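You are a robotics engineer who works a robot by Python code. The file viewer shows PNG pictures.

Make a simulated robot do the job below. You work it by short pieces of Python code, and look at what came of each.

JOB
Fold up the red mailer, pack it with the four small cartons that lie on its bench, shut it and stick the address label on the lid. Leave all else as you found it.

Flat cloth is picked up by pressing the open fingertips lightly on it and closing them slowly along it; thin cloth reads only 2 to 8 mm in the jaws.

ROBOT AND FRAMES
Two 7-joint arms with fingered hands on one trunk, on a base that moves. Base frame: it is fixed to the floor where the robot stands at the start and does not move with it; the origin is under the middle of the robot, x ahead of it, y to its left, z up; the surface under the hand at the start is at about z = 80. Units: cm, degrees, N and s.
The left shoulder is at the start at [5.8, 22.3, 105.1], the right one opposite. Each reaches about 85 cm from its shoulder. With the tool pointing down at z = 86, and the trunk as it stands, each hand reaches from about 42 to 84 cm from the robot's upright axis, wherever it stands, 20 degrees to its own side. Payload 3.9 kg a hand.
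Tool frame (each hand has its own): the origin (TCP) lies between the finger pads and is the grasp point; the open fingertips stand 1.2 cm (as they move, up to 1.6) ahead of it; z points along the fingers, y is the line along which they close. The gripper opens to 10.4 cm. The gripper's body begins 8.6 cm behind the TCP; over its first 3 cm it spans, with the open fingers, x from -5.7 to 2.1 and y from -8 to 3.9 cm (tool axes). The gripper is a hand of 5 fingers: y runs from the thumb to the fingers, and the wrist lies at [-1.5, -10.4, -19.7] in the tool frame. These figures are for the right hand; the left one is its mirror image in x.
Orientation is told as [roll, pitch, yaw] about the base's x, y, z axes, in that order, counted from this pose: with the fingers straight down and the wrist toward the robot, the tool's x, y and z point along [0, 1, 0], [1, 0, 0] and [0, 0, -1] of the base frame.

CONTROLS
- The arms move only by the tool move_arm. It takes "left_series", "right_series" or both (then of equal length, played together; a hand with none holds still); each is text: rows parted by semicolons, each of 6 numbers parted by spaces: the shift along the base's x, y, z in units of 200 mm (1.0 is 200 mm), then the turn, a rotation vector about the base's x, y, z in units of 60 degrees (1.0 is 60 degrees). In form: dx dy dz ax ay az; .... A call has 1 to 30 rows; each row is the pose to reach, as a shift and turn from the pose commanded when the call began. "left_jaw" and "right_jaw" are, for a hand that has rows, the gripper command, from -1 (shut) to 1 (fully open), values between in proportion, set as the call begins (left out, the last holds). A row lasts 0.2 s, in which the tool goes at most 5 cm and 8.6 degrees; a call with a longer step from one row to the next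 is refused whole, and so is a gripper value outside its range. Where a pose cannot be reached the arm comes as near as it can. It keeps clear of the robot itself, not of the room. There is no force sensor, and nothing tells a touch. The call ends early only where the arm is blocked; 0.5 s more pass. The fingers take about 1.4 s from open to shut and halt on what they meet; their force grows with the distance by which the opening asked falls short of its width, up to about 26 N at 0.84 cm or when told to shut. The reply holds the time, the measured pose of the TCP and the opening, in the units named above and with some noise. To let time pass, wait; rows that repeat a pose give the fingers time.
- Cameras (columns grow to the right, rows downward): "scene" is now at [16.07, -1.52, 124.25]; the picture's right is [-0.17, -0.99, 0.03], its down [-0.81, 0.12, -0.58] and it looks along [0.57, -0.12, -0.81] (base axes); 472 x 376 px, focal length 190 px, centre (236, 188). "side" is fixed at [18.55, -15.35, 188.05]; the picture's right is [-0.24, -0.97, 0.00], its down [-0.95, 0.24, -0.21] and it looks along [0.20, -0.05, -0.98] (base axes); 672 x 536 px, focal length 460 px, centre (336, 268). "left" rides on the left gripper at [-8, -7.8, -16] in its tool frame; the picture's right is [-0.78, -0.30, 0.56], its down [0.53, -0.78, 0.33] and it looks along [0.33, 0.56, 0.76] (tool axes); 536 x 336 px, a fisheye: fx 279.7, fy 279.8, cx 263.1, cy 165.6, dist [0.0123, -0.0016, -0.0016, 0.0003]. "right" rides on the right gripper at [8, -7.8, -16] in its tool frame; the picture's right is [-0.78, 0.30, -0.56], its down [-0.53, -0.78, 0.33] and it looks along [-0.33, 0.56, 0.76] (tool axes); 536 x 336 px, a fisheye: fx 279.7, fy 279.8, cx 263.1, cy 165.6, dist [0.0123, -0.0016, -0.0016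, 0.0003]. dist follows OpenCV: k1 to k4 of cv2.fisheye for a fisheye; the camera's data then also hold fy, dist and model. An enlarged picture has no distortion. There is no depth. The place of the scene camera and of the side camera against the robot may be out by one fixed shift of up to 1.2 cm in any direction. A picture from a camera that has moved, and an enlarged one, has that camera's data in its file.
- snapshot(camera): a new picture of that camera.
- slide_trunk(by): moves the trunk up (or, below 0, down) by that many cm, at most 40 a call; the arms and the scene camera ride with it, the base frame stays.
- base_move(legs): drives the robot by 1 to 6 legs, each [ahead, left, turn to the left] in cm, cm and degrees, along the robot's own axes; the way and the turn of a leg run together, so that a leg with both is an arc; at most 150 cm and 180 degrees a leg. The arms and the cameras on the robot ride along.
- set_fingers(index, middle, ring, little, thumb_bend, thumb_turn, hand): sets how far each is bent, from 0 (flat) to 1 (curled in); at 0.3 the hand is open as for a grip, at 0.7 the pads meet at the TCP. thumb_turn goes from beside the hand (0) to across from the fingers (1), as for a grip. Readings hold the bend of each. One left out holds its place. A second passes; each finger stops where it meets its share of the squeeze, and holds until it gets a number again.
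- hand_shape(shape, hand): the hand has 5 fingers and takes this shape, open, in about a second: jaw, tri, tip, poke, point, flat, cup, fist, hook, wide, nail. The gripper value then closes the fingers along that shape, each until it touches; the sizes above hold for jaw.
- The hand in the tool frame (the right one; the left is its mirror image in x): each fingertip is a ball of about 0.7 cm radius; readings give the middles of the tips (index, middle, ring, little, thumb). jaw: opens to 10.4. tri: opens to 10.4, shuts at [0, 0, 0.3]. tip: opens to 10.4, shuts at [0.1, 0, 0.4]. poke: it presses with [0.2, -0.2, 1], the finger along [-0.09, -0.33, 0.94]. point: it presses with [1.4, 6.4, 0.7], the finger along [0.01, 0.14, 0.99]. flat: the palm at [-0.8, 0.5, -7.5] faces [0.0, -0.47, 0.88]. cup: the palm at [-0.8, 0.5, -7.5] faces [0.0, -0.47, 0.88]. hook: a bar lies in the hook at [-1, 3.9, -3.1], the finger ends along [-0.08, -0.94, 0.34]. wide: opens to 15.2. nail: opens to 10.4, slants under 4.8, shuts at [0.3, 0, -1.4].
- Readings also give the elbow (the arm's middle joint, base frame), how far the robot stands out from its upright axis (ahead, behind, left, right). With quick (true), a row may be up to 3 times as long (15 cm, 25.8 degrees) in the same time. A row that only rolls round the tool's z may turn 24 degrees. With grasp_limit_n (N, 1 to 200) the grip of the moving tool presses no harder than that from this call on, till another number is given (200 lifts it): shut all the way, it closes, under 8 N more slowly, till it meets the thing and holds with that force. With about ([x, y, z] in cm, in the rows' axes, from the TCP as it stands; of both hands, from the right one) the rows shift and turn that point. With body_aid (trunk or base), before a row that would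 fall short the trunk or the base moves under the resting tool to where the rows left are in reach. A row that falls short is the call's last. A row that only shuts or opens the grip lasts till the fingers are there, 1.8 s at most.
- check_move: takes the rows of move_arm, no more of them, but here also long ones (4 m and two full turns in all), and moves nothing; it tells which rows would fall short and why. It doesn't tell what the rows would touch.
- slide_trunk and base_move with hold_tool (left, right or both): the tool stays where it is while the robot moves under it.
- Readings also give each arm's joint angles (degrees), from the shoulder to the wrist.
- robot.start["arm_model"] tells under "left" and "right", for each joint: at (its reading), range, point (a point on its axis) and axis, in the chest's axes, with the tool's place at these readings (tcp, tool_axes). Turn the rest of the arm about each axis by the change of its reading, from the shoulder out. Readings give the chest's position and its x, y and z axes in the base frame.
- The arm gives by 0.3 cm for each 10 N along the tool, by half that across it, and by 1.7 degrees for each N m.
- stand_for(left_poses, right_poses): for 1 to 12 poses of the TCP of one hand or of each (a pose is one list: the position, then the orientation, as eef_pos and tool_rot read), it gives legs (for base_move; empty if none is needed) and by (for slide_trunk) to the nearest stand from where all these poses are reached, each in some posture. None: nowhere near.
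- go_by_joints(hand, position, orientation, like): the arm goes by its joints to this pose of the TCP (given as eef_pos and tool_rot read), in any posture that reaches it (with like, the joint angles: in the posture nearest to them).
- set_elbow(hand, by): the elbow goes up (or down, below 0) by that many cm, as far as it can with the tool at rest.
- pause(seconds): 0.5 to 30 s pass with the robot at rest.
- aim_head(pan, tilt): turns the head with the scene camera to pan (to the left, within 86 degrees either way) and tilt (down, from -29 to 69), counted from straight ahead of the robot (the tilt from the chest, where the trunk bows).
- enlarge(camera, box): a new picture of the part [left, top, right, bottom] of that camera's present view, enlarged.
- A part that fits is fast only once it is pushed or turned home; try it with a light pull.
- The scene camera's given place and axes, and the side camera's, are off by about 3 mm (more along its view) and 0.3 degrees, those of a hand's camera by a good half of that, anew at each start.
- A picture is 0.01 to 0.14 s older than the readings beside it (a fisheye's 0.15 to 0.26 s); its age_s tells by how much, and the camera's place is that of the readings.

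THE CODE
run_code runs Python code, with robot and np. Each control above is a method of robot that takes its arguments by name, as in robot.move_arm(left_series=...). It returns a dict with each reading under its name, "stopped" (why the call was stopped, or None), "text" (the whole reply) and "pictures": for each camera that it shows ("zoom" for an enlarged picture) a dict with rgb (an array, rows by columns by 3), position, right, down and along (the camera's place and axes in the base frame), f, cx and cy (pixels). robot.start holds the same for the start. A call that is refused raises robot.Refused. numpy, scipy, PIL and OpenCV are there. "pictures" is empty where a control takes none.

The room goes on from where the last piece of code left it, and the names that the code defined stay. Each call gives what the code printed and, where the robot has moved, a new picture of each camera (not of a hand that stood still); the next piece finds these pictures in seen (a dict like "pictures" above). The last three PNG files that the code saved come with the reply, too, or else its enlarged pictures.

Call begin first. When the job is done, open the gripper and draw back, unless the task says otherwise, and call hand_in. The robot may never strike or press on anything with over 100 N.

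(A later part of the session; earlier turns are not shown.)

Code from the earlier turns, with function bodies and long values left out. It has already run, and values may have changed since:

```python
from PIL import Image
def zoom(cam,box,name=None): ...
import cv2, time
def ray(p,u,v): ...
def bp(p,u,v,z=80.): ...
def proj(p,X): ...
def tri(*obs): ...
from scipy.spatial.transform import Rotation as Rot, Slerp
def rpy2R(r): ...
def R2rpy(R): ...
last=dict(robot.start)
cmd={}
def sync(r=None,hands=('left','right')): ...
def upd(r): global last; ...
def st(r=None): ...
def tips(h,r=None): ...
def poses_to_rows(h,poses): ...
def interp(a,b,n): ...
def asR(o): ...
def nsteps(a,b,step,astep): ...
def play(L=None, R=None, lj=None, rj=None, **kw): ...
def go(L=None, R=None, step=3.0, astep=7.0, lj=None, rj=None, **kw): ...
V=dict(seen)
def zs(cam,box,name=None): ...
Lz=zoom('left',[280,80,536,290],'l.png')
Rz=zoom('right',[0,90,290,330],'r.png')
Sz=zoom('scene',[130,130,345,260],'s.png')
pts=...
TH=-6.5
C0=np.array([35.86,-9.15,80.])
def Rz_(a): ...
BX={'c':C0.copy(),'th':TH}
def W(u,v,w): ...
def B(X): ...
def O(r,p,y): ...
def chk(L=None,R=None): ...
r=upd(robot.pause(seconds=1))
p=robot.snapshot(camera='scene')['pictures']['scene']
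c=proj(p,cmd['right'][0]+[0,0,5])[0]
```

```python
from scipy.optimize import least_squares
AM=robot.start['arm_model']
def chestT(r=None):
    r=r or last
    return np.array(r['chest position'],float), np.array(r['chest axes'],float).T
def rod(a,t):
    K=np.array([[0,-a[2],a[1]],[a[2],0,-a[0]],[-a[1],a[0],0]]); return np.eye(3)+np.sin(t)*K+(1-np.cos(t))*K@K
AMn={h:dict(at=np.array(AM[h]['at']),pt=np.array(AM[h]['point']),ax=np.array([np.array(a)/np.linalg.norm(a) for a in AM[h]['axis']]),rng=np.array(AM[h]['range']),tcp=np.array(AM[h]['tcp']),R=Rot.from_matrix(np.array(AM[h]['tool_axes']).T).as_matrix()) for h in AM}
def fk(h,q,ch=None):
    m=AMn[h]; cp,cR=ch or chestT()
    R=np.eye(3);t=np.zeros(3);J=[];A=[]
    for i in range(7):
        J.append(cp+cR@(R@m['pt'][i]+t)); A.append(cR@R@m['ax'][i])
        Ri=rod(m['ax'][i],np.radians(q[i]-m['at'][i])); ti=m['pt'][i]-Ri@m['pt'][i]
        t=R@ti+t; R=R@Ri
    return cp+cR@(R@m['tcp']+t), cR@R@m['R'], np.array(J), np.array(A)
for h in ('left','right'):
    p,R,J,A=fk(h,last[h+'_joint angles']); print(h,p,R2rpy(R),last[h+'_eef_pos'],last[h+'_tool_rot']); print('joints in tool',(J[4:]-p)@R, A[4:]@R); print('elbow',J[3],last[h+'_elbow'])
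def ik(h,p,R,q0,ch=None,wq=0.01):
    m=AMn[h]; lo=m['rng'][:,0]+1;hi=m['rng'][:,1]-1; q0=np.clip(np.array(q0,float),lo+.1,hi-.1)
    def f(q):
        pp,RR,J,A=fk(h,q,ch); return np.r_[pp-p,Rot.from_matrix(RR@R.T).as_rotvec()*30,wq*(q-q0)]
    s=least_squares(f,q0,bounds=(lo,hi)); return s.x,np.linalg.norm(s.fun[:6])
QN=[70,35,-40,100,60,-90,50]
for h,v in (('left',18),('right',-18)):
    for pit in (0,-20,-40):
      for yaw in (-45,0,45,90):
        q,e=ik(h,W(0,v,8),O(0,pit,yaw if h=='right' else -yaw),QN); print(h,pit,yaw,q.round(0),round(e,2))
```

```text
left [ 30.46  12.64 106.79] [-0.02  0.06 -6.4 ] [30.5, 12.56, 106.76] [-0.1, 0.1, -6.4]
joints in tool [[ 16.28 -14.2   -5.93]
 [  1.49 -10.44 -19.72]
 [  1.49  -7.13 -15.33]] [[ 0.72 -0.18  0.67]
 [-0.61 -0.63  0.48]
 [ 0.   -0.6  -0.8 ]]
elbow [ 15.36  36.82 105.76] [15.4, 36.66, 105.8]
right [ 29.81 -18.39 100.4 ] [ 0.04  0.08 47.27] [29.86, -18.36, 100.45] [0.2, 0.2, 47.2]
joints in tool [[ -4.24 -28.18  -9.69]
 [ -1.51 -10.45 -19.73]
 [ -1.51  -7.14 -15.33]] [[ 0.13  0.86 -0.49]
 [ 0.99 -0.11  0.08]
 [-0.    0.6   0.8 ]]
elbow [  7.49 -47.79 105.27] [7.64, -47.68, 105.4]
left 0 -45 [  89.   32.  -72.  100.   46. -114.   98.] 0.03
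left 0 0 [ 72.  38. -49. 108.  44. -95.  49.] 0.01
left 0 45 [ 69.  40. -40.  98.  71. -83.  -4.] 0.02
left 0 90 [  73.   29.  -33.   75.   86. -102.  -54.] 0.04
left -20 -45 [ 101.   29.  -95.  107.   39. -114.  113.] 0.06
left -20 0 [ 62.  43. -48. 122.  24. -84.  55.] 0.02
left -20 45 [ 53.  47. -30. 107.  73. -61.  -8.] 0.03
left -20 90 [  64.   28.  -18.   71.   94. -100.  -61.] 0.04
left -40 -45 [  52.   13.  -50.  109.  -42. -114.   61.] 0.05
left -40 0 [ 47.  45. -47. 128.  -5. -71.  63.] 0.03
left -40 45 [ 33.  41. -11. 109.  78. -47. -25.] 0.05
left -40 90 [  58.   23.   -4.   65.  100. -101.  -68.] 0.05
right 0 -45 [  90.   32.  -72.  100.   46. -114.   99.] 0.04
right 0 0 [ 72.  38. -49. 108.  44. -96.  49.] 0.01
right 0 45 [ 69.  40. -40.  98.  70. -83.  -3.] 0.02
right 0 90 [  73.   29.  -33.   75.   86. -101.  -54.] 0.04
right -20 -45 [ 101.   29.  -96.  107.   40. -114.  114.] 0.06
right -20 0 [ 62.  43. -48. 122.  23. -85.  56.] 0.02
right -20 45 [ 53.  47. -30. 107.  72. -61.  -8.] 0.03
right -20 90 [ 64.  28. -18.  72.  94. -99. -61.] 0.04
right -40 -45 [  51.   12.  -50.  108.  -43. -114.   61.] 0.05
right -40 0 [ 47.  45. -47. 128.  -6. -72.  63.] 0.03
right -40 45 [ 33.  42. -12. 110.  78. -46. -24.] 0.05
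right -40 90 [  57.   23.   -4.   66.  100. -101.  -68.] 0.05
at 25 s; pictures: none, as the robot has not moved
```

```python
r=go(R=(W(-8,-14,26),O(0,-10,20)))
q,e=ik('right',W(-8,-14,26),O(0,-15,20),QN); print(q,e)
r=upd(robot.go_by_joints(hand='right',position=list(map(float,W(-8,-14,26))),orientation=list(map(float,R2rpy(O(0,-15,20)))),like=list(map(float,q)))); sync(hands=['right']); st()
```

```text
[  87.7    39.11  -36.46  123.12   62.21 -101.59   43.71] 0.006193293461046355
left [ 30.48  12.54 106.78] [-0.1  0.1 -6.4] gap 10.36 jaw elb [ 15.4   36.66 105.8 ] q [  98.   43.  -44.  112.   69. -115.   53.]
right [ 26.31 -22.08 105.95] [  0.  -14.9  13.4] gap 3.1 nail elb [  2.18 -52.26 108.57] q [106.  51. -61. 124.  71. -84.  51.]
t 31.7 base [-19.62, -3.0, -6.5] chest [-18.3, -3.17, 105.93]
at 32 s; pictures: scene, right, side
```

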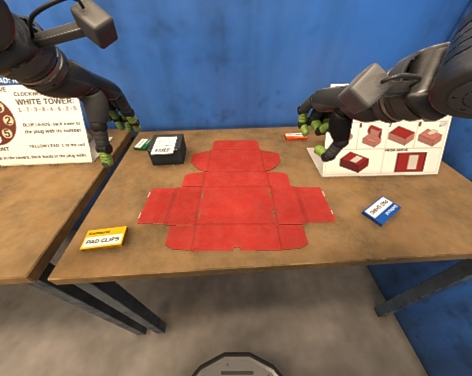

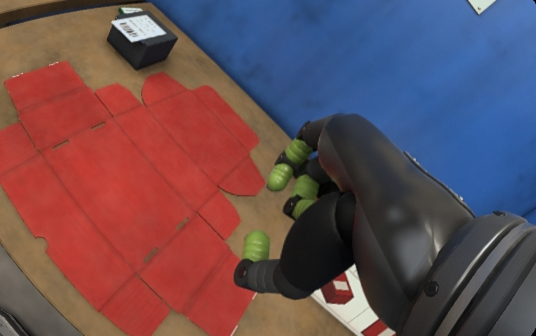

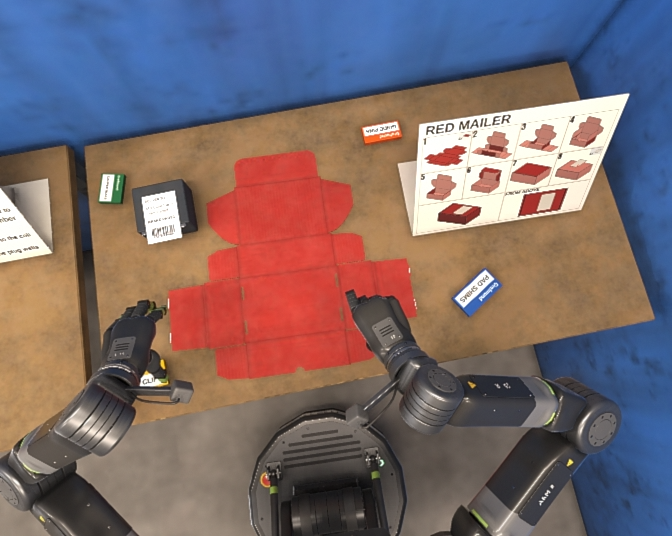

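```python
hi=zoom('right',[0,50,270,336])
chk(R=[(W(-10,-18,14),O(0,-45,35)),(W(-10,-18,7.5),O(0,-65,35))])
r=go(R=[(W(-10,-18,14),O(0,-45,35)),(W(-10,-18,7.5),O(0,-65,35))]); st()
```

```text
every row is in reach
right fingertips at the last pose, as now bent (base frame): [[23.5, -25.9, 90.2], [20.4, -28.9, 89.2], [20.5, -30.7, 89.2], [20.4, -32.0, 89.4], [21.8, -26.9, 86.1]]
left [ 30.44  12.52 106.79] [-0.1  0.1 -6.4] gap 10.36 jaw elb [ 15.4   36.66 105.8 ] q [  98.   43.  -43.  112.   69. -115.   53.]
right [ 23.82 -25.95  87.57] [ -0.4 -65.2  28.9] gap 3.1 nail elb [-16.99 -56.82  94.43] q [ 18.  73. -42. 128. -94. -30. 149.]
t 34.7 base [-19.62, -3.0, -6.5] chest [-18.33, -3.13, 105.81]
at 35 s; pictures: scene, right, side, 056_zoom.png
```

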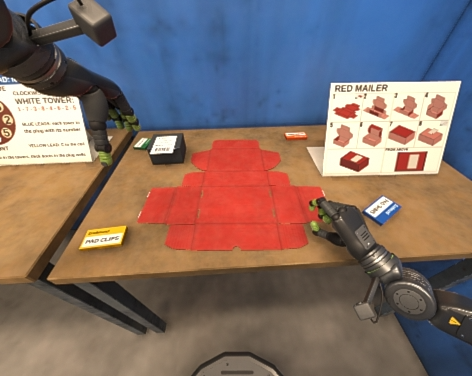

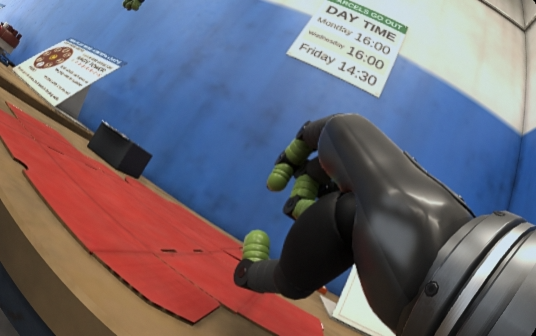

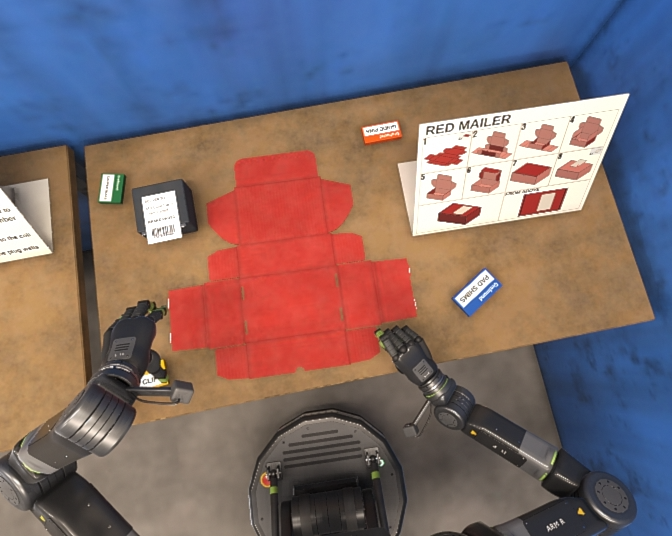

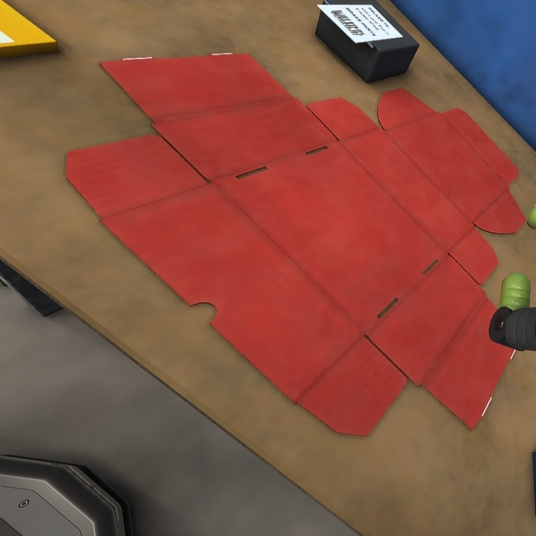

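```python
lo1=zoom('right',[110,235,240,336],'a.png'); lo2=zoom('right',[0,95,140,235],'b.png'); lo3=zoom('right',[120,165,270,280],'c.png')
```

```text
at 35 s; pictures: a.png, b.png, c.png
```

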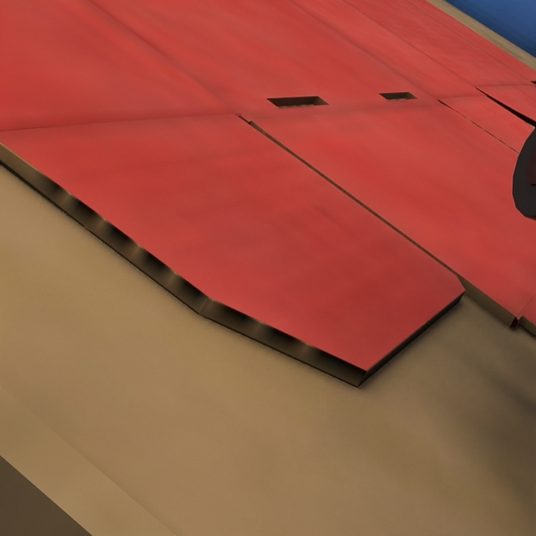

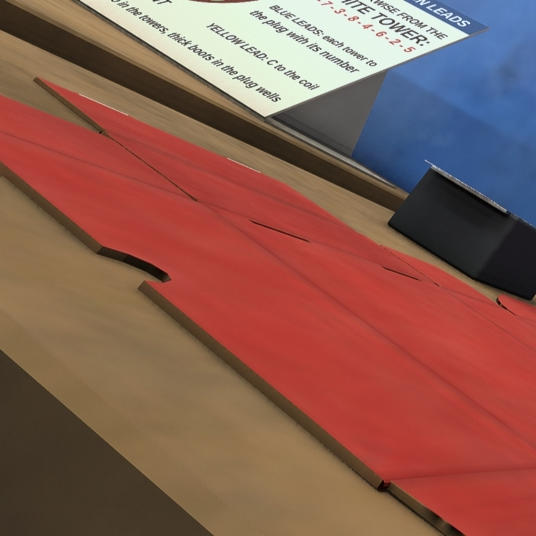

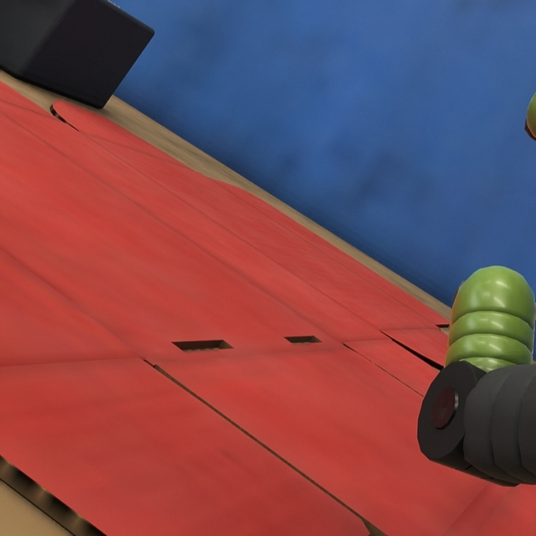

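```python
r=go(R=[(W(-10,-16,14),O(0,-45,35)),(W(-4,-6,14),O(0,0,60))],L=[(W(-8,18,24),O(0,-10,-10)),(W(-8,16,16),O(0,-20,-40))]); st()
a=zoom('right',[225,130,335,300],'a.png')
p=robot.snapshot(camera='scene')['pictures']['scene']
c=proj(p,cmd['right'][0]+[0,0,3])[0]; zoom('scene',[c[0]-30,c[1]-25,c[0]+35,c[1]+25],'s.png');
p=robot.snapshot(camera='left')['pictures']['left']
c=proj(p,cmd['right'][0]+[0,0,3])[0]; print(c); zoom('left',[c[0]-45,c[1]-45,min(536,c[0]+45),c[1]+45],'l.png');
```

```text
left [29.59  7.8  96.19] [  0.1 -20.1 -46.5] gap 10.36 jaw elb [ 6.07 45.05 98.63] q [ 71.  63. -44. 127.  73. -60.  20.]
right [ 31.32 -14.83  94.07] [ 0.2 -0.2 53.4] gap 3.1 nail elb [  7.81 -47.49 107.19] q [104.  38. -80.  99.  94. -65.   2.]
t 38.4 base [-19.62, -3.0, -6.5] chest [-18.21, -3.15, 105.72]
[348.66  27.87]
Traceback (most recent call last):
  File "code16", line 7, in <module>
    c=proj(p,cmd['right'][0]+[0,0,3])[0]; print(c); zoom('left',[c[0]-45,c[1]-45,min(536,c[0]+45),c[1]+45],'l.png');
                                                    ~~~~^^^^^^^^^^^^^^^^^^^^^^^^^^^^^^^^^^^^^^^^^^^^^^^^^^^^^^^^^^^
  File "code2", line 2, in zoom
    r=robot.enlarge(camera=cam, box=[int(b) for b in box])
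Refused: -17 is not a number from 0 to 336
at 38 s; pictures: scene, right, left, side, a.png, s.png
```

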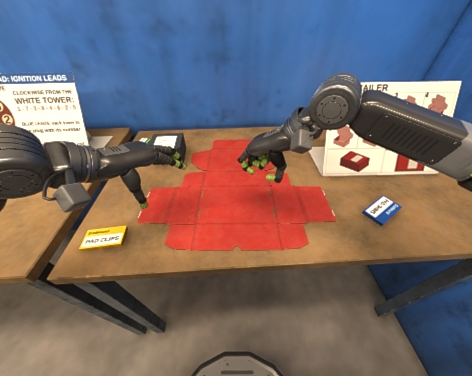

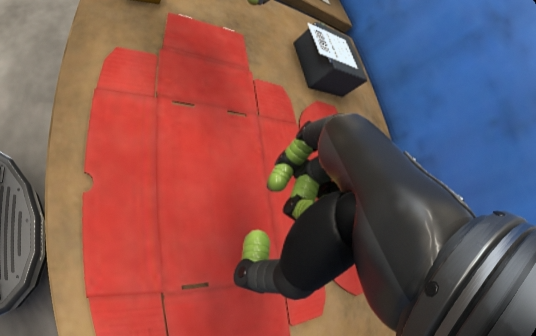

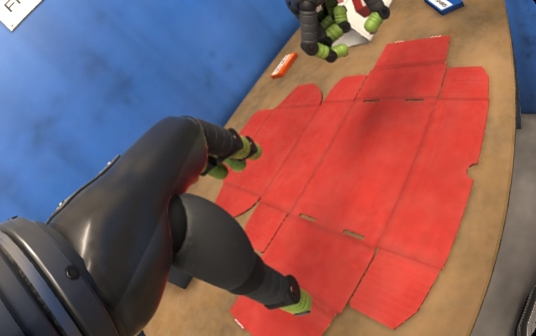

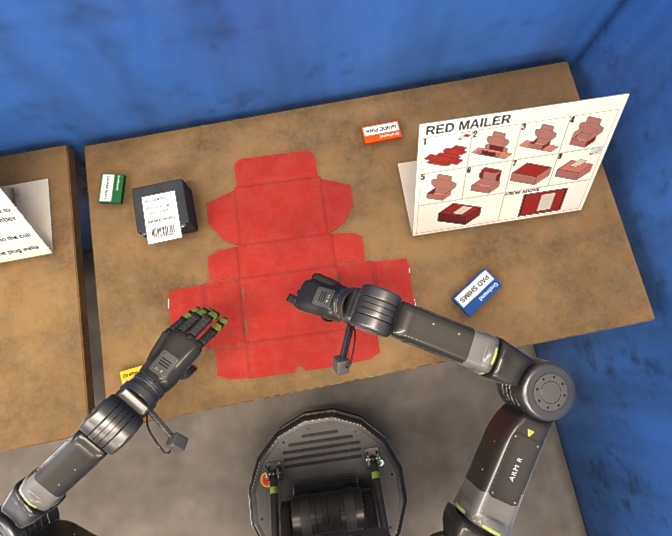

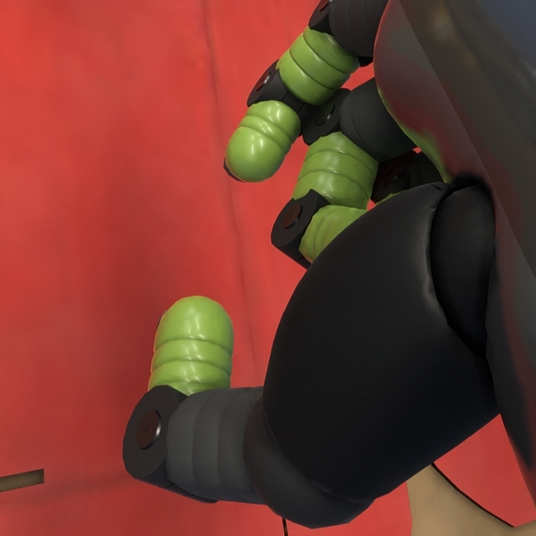

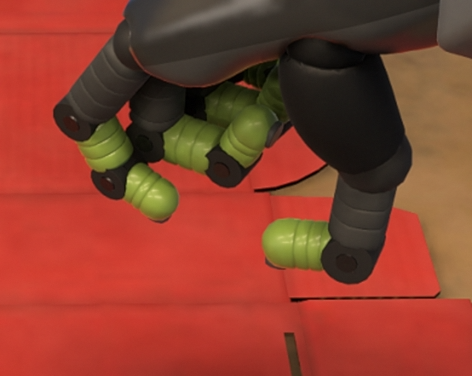

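```python
def zat(cam,X,half=40,name=None,hy=None):
    p=robot.snapshot(camera=cam)['pictures'][cam]; H,Wd=p['rgb'].shape[:2]
    c=proj(p,X)[0]; hy=hy or half*(H/Wd if cam in('scene','side') else 1)
    x0=min(max(0,c[0]-half),Wd-2*half); y0=min(max(0,c[1]-hy),H-2*hy)
    return zoom(cam,[x0,y0,x0+2*half,y0+2*hy],name)
r=go(L=(W(-2,20,16),O(0,-35,-40)),R=(W(-2,-2,12),O(0,0,0)))
z=zat('left',cmd['right'][0]+[0,0,3],45,'l.png')
print(proj(z,tips('right')))
```

```text
[[162.83 385.83]
 [217.51 217.34]
 [246.68 149.76]
 [254.06 104.46]
 [334.93 326.08]]
at 41 s; pictures: scene, right, left, side, l.png
```

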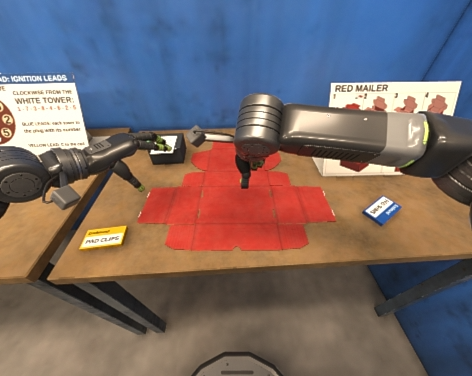

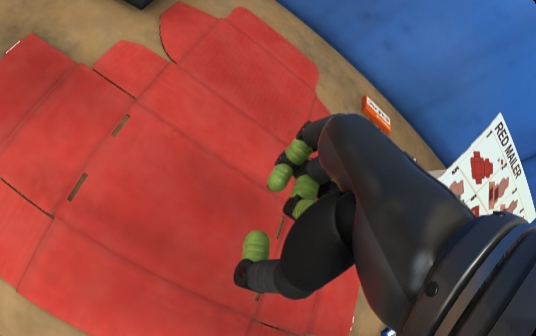

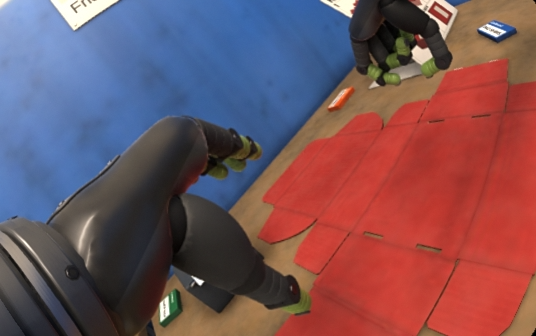

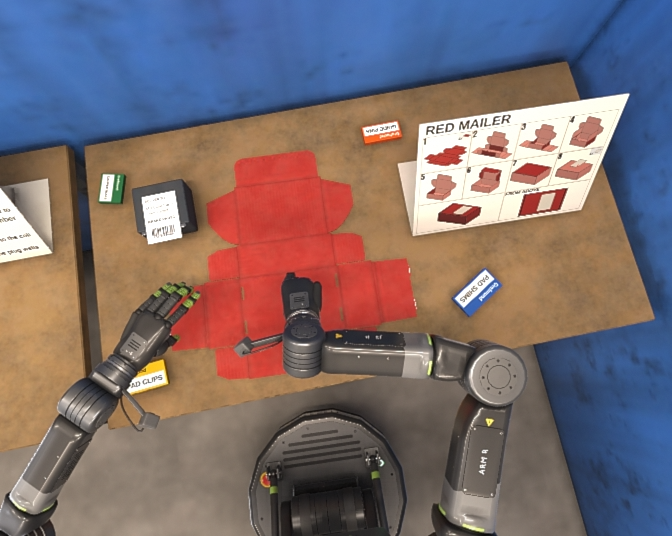

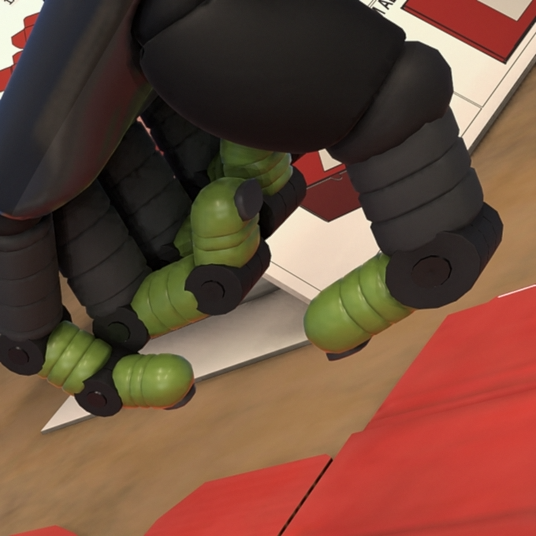

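```python
r=upd(robot.hand_shape(shape='poke',hand='left'))
r=go(R=(W(-15,-7,10),O(0,0,10)),L=(W(-1,14,12),O(0,-10,-60)))
r=go(L=(W(0,5,4),O(0,0,-70)))
print(last['left_bend'],last['left_fingertips'])
for w in np.arange(2.6,0.9,-0.2):
    r=go(L=(W(0,5,w),None)); print(round(w,2),B(r['left_eef_pos']),B(tips('left')[0]),r['left_bend'][0],r['left_fingertips'][0])
```

```text
[0.71, 0.93, 0.95, 0.96, 1.0, 1.0] [[-0.33, -0.02, 0.3], [0.89, -0.36, -4.71], [2.4, -0.69, -5.54], [3.7, -0.94, -6.19], [-0.62, -0.27, -4.07]]
2.6 [-0.06  5.03  2.62] [-0.38  4.93  2.32] 0.71 [-0.33, -0.02, 0.3]
2.4 [-0.05  5.08  2.47] [-0.36  4.98  2.17] 0.71 [-0.33, -0.02, 0.3]
2.2 [-0.1   5.02  2.25] [-0.42  4.93  1.95] 0.71 [-0.33, -0.02, 0.3]
2.0 [-0.08  5.1   2.1 ] [-0.39  5.01  1.8 ] 0.71 [-0.33, -0.02, 0.3]
1.8 [0.02 5.06 1.82] [-0.3   4.97  1.52] 0.71 [-0.33, -0.02, 0.3]
1.6 [-0.21  5.    1.69] [-0.52  4.9   1.39] 0.71 [-0.33, -0.02, 0.3]
1.4 [-0.04  4.99  1.43] [-0.36  4.89  1.13] 0.71 [-0.33, -0.02, 0.3]
1.2 [-0.17  4.89  1.4 ] [-0.49  4.8   1.1 ] 0.71 [-0.33, -0.02, 0.3]
left off by [-0.22 -0.02  0.34] 0.3
1.0 [-0.21  4.96  1.34] [-0.41  4.97  0.98] 0.71 [-0.18, -0.08, 0.36]
at 50 s; pictures: scene, right, left, side
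```

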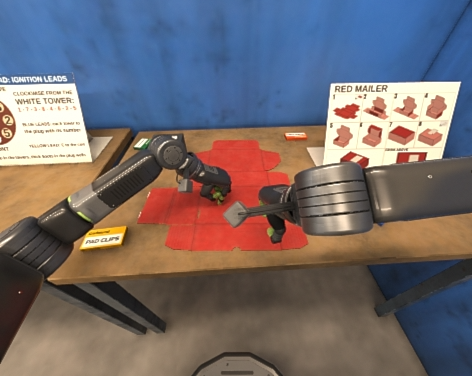

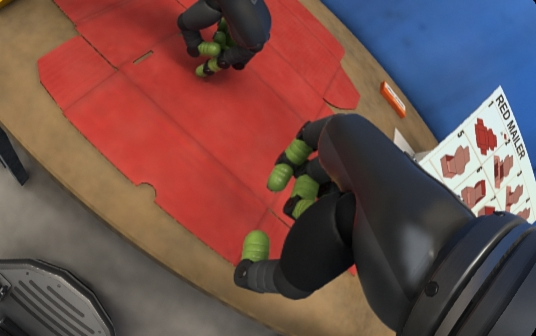

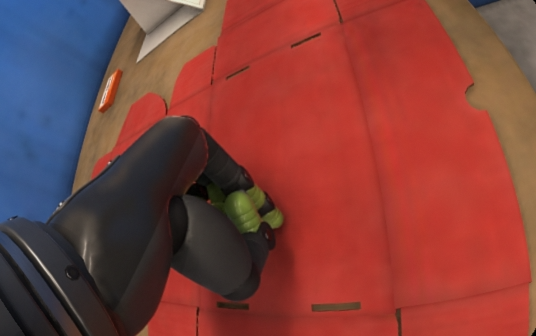

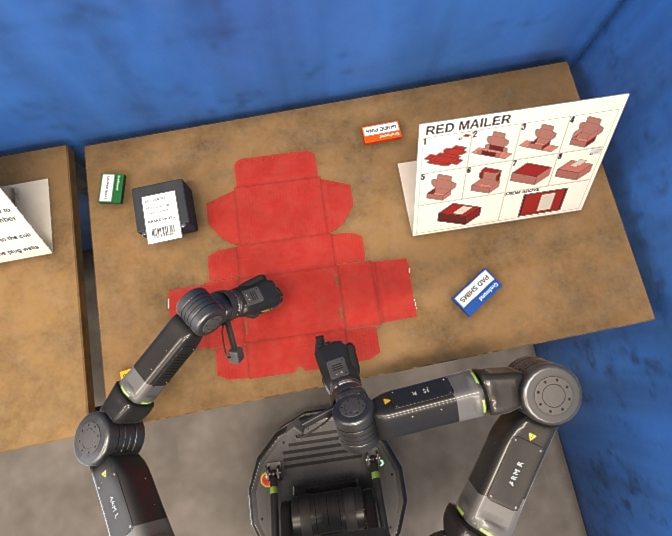

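```python
def rect(p,u0,u1,v0,v1,w=0.35,s=12,grid=5):
    us=np.arange(u1,u0,-1/s); vs=np.arange(v1,v0,-1/s)
    VV,UU=np.meshgrid(vs,us); X=BX['c']+np.stack([UU,VV,np.full_like(UU,w)],-1).reshape(-1,3)@Rz_(BX['th']).T
    m=proj(p,X).reshape(UU.shape+(2,)).astype(np.float32)-0.5
    im=cv2.remap(np.ascontiguousarray(p['rgb']),m[...,0],m[...,1],cv2.INTER_CUBIC)
    if grid:
        ov=im.copy()
        for u in np.arange(np.ceil(u0/grid)*grid,u1,grid):
            y=int(round((u1-u)*s)); cv2.line(ov,(0,y),(im.shape[1],y),(255,255,255),1); cv2.putText(im,'%g'%u,(0,y-2),0,0.4,(255,255,0)); cv2.putText(ov,'%g'%u,(0,y-2),0,0.4,(255,255,0))
        for v in np.arange(np.ceil(v0/grid)*grid,v1,grid):
            x=int(round((v1-v)*s)); cv2.line(ov,(x,0),(x,im.shape[0]),(255,255,255),1); cv2.putText(im,'%g'%v,(x+2,10),0,0.4,(255,255,0)); cv2.putText(ov,'%g'%v,(x+2,10),0,0.4,(255,255,0))
        im=cv2.addWeighted(im,0.7,ov,0.3,0)
    return im
def sv(im,n): Image.fromarray(im).save(n)
sv(rect(Lz,-22,42,-32,32,s=14),'a.png'); sv(rect(hi,-22,42,-32,32,s=14),'b.png'); sv(rect(V['side'],-25,50,-50,40,s=11),'c.png')
```

```text
at 50 s; pictures: a.png, b.png, c.png
```

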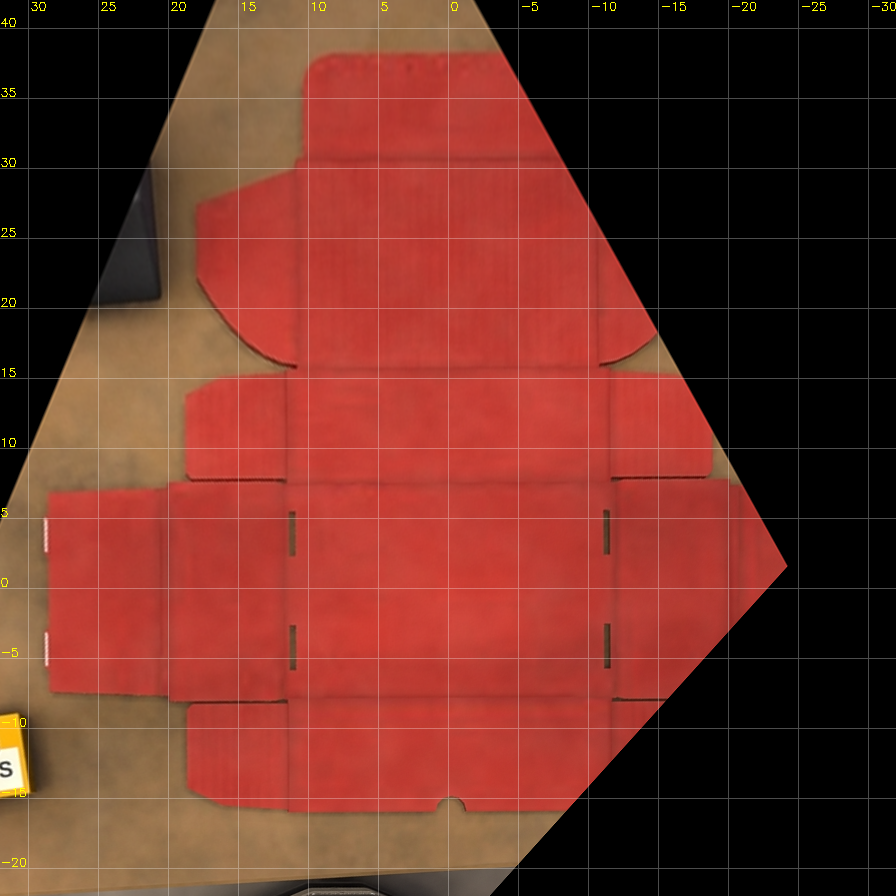

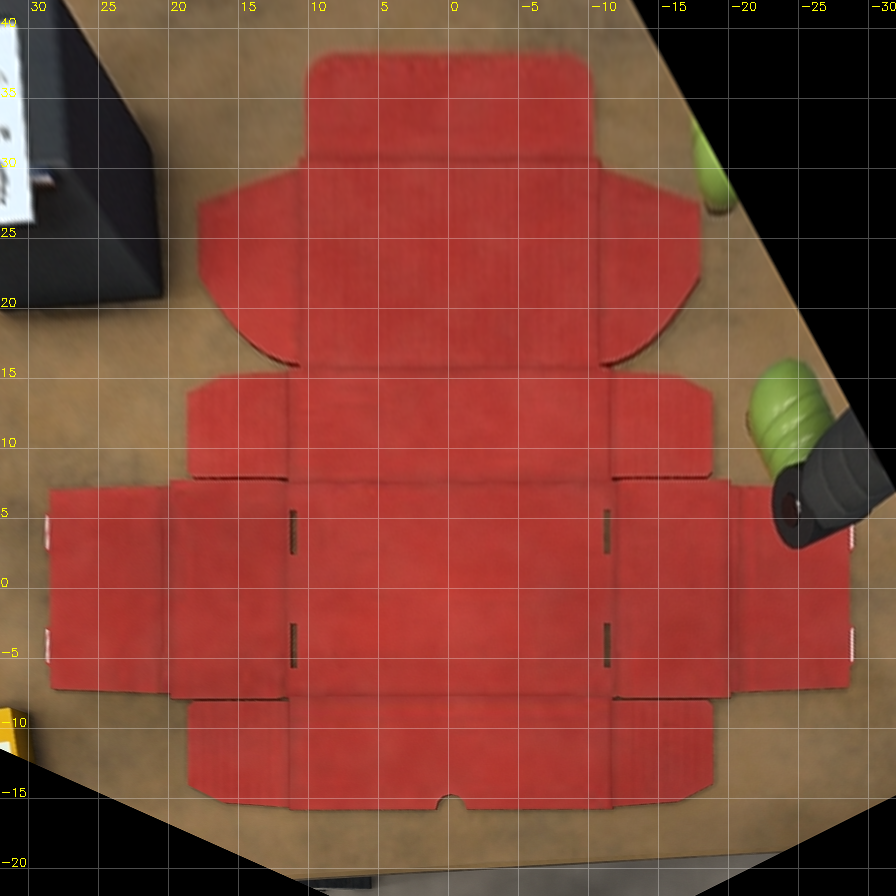

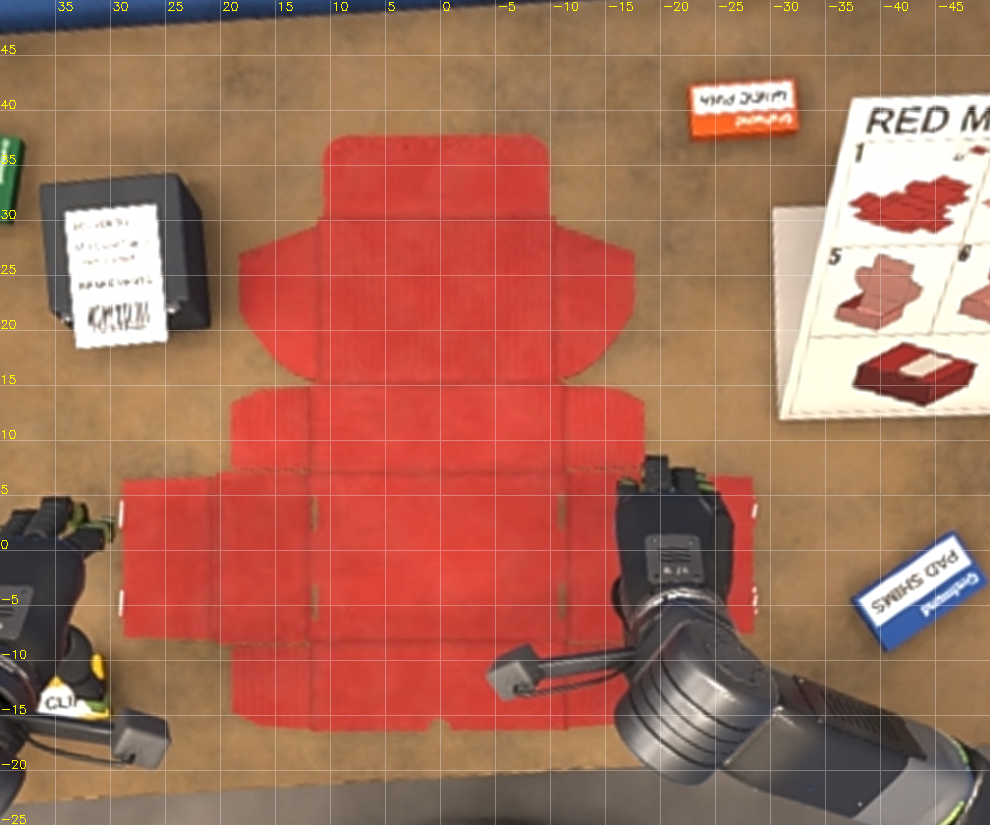

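```python
BX['c']=W(-0.1,-0.1,0.05)
def tipT(h,i): return np.array(last[h+'_fingertips'][i],float)
def at(tip,X,R):
    R=asR(R); return (np.array(X,float)-R@np.array(tip,float),R)
r=upd(robot.set_fingers(index=0.0,middle=0.0,ring=0.0,little=0.0,hand='right')); r=upd(robot.pause(seconds=0.5))
print(last['right_bend'],last['right_fingertips'])
TN=tipT('right',4)
r=go(R=at(TN,W(-17.3,-6,3),O(0,0,0)))
for w in np.arange(1.6,0.55,-0.15):
    r=go(R=at(TN,W(-17.3,-6,w),O(0,0,0))); print(round(w,2),B(tips('right')[4]),B(tips('right')[1]),r['right_bend'][4],r['right_fingertips'][4])
z=zat('right',tips('right')[4],40,'a.png')
```

```text
[0.22, 0.59, 0.69, 0.72, 0.5, 1.0] [[0.92, 7.36, -1.23], [-0.94, 3.03, -1.07], [-2.79, 2.15, -1.58], [-4.02, 1.51, -2.95], [0.24, -2.35, -1.37]]
1.6 [-17.15  -6.22   1.88] [-5.51 -7.54  1.38] 0.45 [0.23, -2.24, -1.59]
1.45 [-17.03  -6.09   1.72] [-4.33 -7.45  1.88] 0.43 [0.23, -2.24, -1.59]
1.3 [-17.12  -6.07   1.65] [-4.3  -7.48  1.89] 0.43 [0.23, -2.24, -1.59]
1.15 [-17.11  -6.05   1.5 ] [-4.29 -7.46  1.74] 0.43 [0.23, -2.24, -1.59]
1.0 [-17.16  -6.18   1.37] [-4.34 -7.59  1.61] 0.43 [0.23, -2.24, -1.59]
0.85 [-17.13  -6.06   1.12] [-4.31 -7.47  1.35] 0.43 [0.23, -2.24, -1.59]
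0.7 [-17.13  -6.07   0.99] [-4.31 -7.48  1.22] 0.43 [0.23, -2.24, -1.59]
0.55 [-17.1   -6.08   0.93] [-4.28 -7.49  1.16] 0.43 [0.23, -2.24, -1.59]
at 59 s; pictures: scene, right, side, a.png
```

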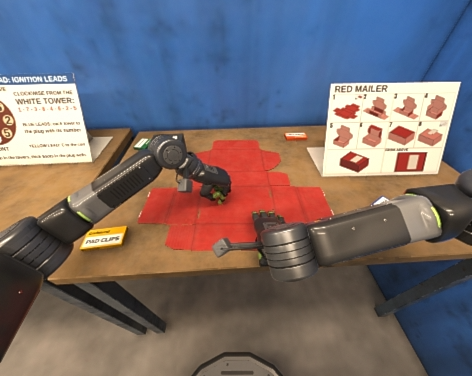

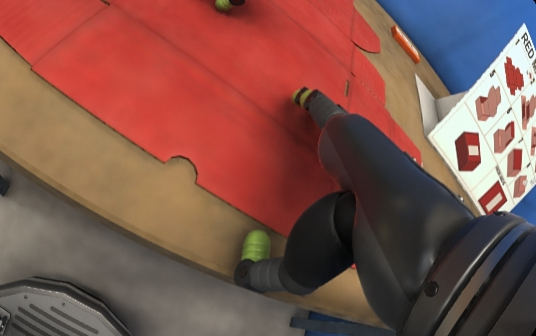

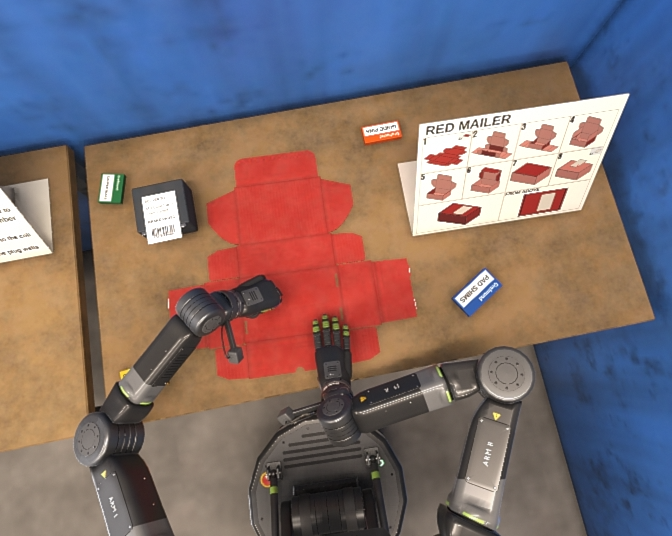

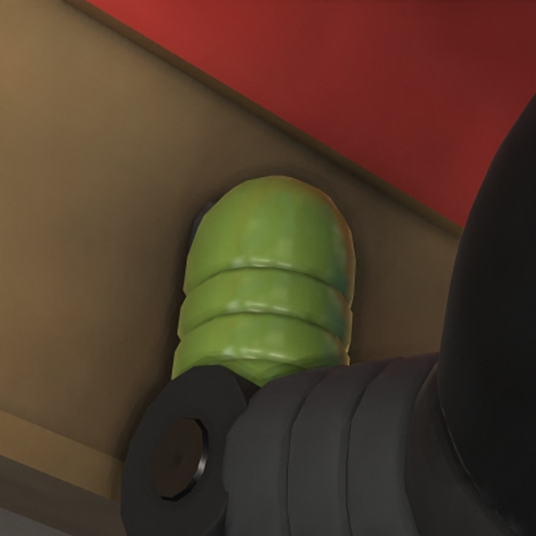

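```python
TN=tipT('right',4); Rn=O(0,-2,0)
for w in [0.85,0.75,0.65,0.55]:
    r=go(R=at(TN,W(-17.3,-6,w),Rn)); print(round(w,2),B(tips('right')[4]),B(tips('right')[1]),r['right_bend'][4],r['right_fingertips'][4])
for u in [-16.8,-16.4,-16.0,-15.6]:
    r=go(R=at(TN,W(u,-6,0.6),Rn),step=0.25); print(round(u,2),B(tips('right')[4]),B(tips('left')[0]),r['right_bend'][4],r['right_fingertips'][4])
z=zat('right',tips('right')[4],40,'a.png'); z=zat('left',tips('right')[4],40,'b.png')
```

```text
0.85 [-17.45  -6.08   1.03] [-4.64 -7.47  1.71] 0.43 [0.23, -2.24, -1.59]
0.75 [-17.25  -6.15   0.92] [-4.44 -7.54  1.6 ] 0.43 [0.23, -2.24, -1.59]
0.65 [-17.27  -6.14   0.9 ] [-4.46 -7.53  1.55] 0.44 [0.23, -2.24, -1.59]
right off by [ 0.01 -0.12  0.33] 0.4
0.55 [-17.28  -6.13   0.89] [-4.47 -7.52  1.54] 0.44 [0.23, -2.24, -1.59]
-16.8 [-17.12  -6.23   0.63] [-0.32  5.2   1.14] 0.43 [0.09, -2.56, -1.59]
-16.4 [-16.74  -6.07   0.64] [-0.12  5.18  1.06] 0.42 [0.11, -2.53, -1.43]
-16.0 [-16.18  -6.12   0.67] [-0.28  5.04  1.02] 0.41 [0.11, -2.53, -1.43]
-15.6 [-15.9   -6.27   0.76] [-0.25  4.82  1.03] 0.4 [0.13, -2.54, -1.5]
at 65 s; pictures: scene, right, side, a.png, b.png
```

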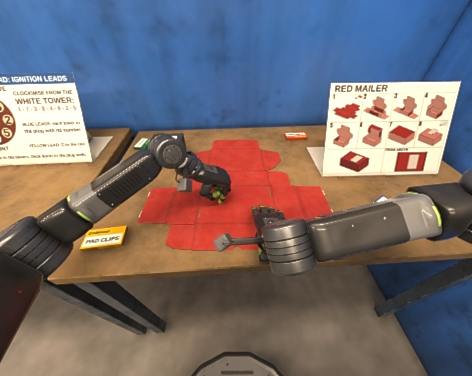

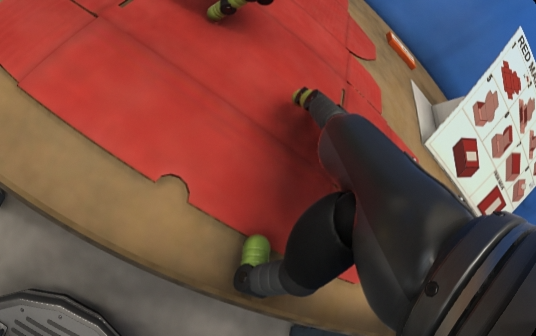

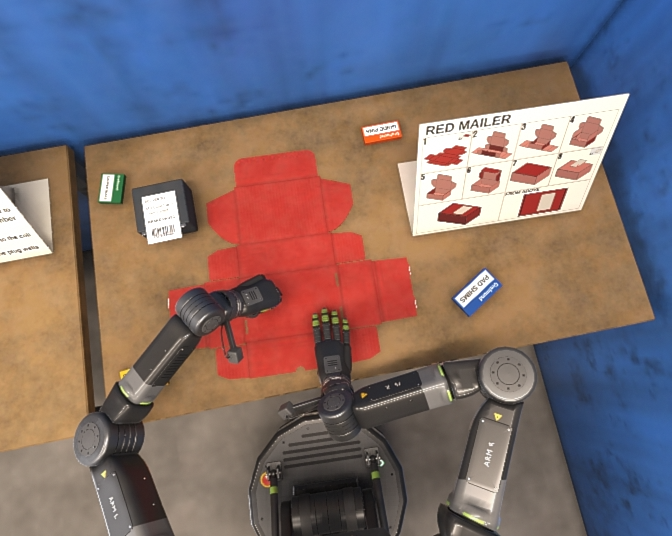

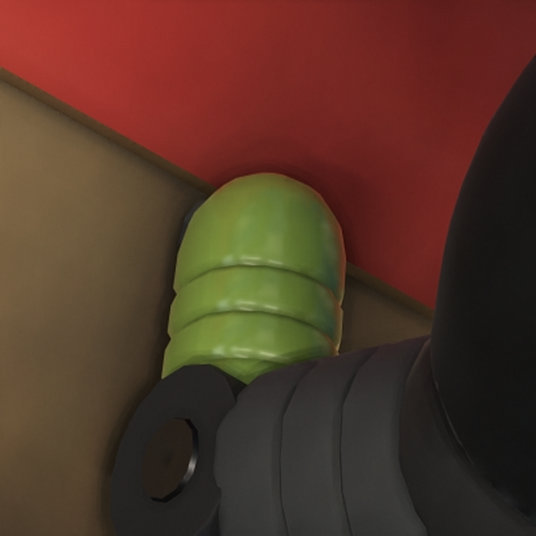

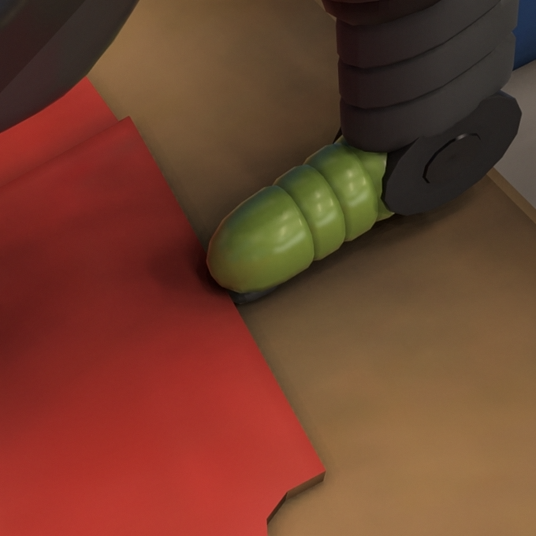

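```python
r=go(R=[at(TN,W(-15.6,-6,1.0),Rn),at(TN,W(-15.5,-6,1.8),Rn),at(TN,W(-15.3,-6,2.6),Rn)],step=0.3); print(B(tips('right')[4]),B(tips('left')[0]),r['right_bend'][4],r['right_fingertips'][4])
z=zat('left',tips('right')[4],60,'b.png')
```

```text
[-15.51  -6.03   2.6 ] [-0.    5.    0.89] 0.41 [0.21, -2.43, -1.46]
at 67 s; pictures: scene, right, side, b.png
```

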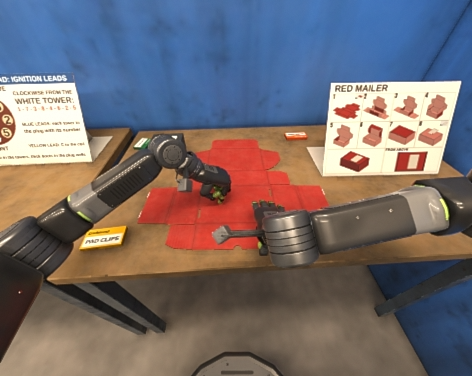

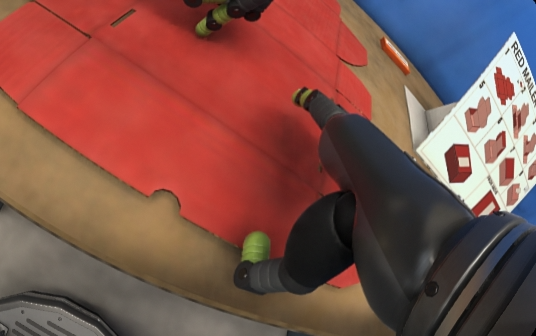

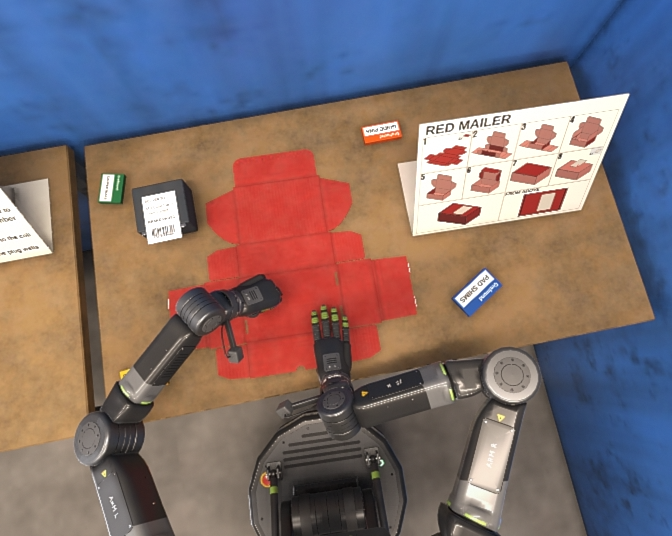

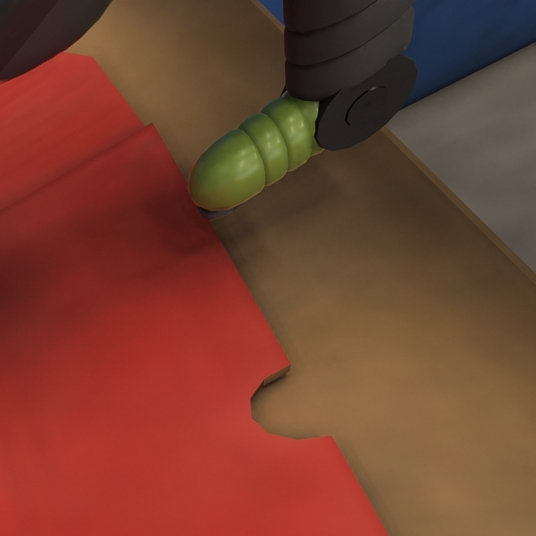

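```python
# mailer model; hinge lines on mid-plane w=0.15
HU,HV,HW,SW,SP,IW=7.72,11.88,8.08,8.08,0.72,7.9
def Hm(pt,ax,a):
    T=np.eye(4); R=rod(np.array(ax,float),np.radians(a)); T[:3,:3]=R; T[:3,3]=np.array(pt)-R@np.array(pt); return T
ANG=dict(F=0,Bk=0,FL=0,FR=0,BL=0,BR=0,SL=0,SR=0,PL=0,PR=0,IL=0,IR=0,Lid=0,DL=0,DR=0,T=0)
def model(A=None,dx=0,dy=0,dth=0,top=0.15):
    A={**ANG,**(A or {})}; z=0.15; T={}; P={}
    T['base']=np.eye(4); P['base']=[(-HU,HV),(HU,HV),(HU,-HV),(-HU,-HV)]
    T['F']=Hm((-HU,0,z),(0,1,0),A['F']); e=-HU-HW
    P['F']=[(-HU,11.5),(e,11.5),(e,1.05),(e+0.75,0.75),(e+1.05,0),(e+0.75,-0.75),(e,-1.05),(e,-11.5),(-HU,-11.5)]
    T['Bk']=Hm((HU,0,z),(0,-1,0),A['Bk']); P['Bk']=[(HU,11.5),(15.9,11.5),(15.9,-11.5),(HU,-11.5)]
    T['Lid']=T['Bk']@Hm((15.9,0,z),(0,-1,0),A['Lid']); P['Lid']=[(15.9,10.72),(30.8,10.72),(30.8,-10.72),(15.9,-10.72)]
    T['T']=T['Lid']@Hm((30.8,0,z),(0,-1,0),A['T']); P['T']=[(30.8,10.3),(36.6,10.3),(37.8,9.8),(38.3,8.6),(38.3,-8.6),(37.8,-9.8),(36.6,-10.3),(30.8,-10.3)]
    for s,n in ((1,'L'),(-1,'R')):
        T['F'+n]=T['F']@Hm((0,s*11.5,z),(s,0,0),A['F'+n]); P['F'+n]=[(-8.0,s*11.5),(-8.0,s*18.3),(-8.4,s*18.7),(-14.1,s*18.7),(-15.3,s*16.3),(-15.6,s*11.5)]
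        T['B'+n]=T['Bk']@Hm((0,s*11.5,z),(s,0,0),A['B'+n]); P['B'+n]=[(8.0,s*11.5),(8.0,s*18.3),(8.4,s*18.7),(14.1,s*18.7),(15.3,s*16.3),(15.6,s*11.5)]
        T['S'+n]=Hm((0,s*HV,z),(s,0,0),A['S'+n]); a=HV+SW; P['S'+n]=[(-7.8,s*HV),(-7.8,s*a),(7.8,s*a),(7.8,s*HV)]
        T['P'+n]=T['S'+n]@Hm((0,s*a,z),(s,0,0),A['P'+n]); b=a+SP; P['P'+n]=[(-7.35,s*a),(-7.35,s*b),(7.35,s*b),(7.35,s*a)]
        T['I'+n]=T['P'+n]@Hm((0,s*b,z),(s,0,0),A['I'+n]); c=b+IW; P['I'+n]=[(-7.35,s*b),(-7.1,s*c),(-5.3,s*c),(-5.3,s*(c+.3)),(-2.9,s*(c+.3)),(-2.9,s*c),(2.9,s*c),(2.9,s*(c+.3)),(5.3,s*(c+.3)),(5.3,s*c),(7.1,s*c),(7.35,s*b)]
        T['D'+n]=T['Lid']@Hm((0,s*10.72,z),(s,0,0),A['D'+n]); P['D'+n]=[(16.0,s*10.72),(16.6,s*12.9),(18.6,s*15.3),(22.5,s*17.95),(27.5,s*17.95),(30.0,s*10.72)]
        for k,(u0,u1) in (('f',(-5.6,-2.55)),('b',(2.55,5.6))):
            T['slot'+k+n]=np.eye(4); P['slot'+k+n]=[(u0,s*10.98),(u1,s*10.98),(u1,s*11.42),(u0,s*11.42)]
    out={}; Rb=Rz_(BX['th']+dth); c=W(dx,dy,0)
    for k in P:
        q=np.array([[u,v,z+top,1] for u,v in P[k]])@T[k].T; out[k]=q[:,:3]@Rb.T+c
    return out
def overlay(p,A=None,name=None,scale=1,only=None,**kw):
    im=np.ascontiguousarray(p['rgb']).copy()
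    if scale!=1: im=cv2.resize(im,None,fx=scale,fy=scale,interpolation=cv2.INTER_CUBIC)
    for k,q in model(A,**kw).items():
        if only and k not in only: continue
        q=np.vstack([np.linspace(q[i],q[(i+1)%len(q)],8) for i in range(len(q))])
        if np.any((q-p['position'])@p['along']<1): continue
        cv2.polylines(im,[np.round((proj(p,q)*scale-0.5)*16).astype(np.int32)],True,(0,255,255),1,cv2.LINE_AA,4)
    if name: sv(im,name)
    return im
def snap(c): return robot.snapshot(camera=c)['pictures'][c]
pl=snap('left'); pr=snap('right')
overlay(pl,dict(F=13),'a.png',1.6); overlay(pr,dict(F=13),'b.png',1.6);
```

```text
at 67 s; pictures: a.png, b.png
```

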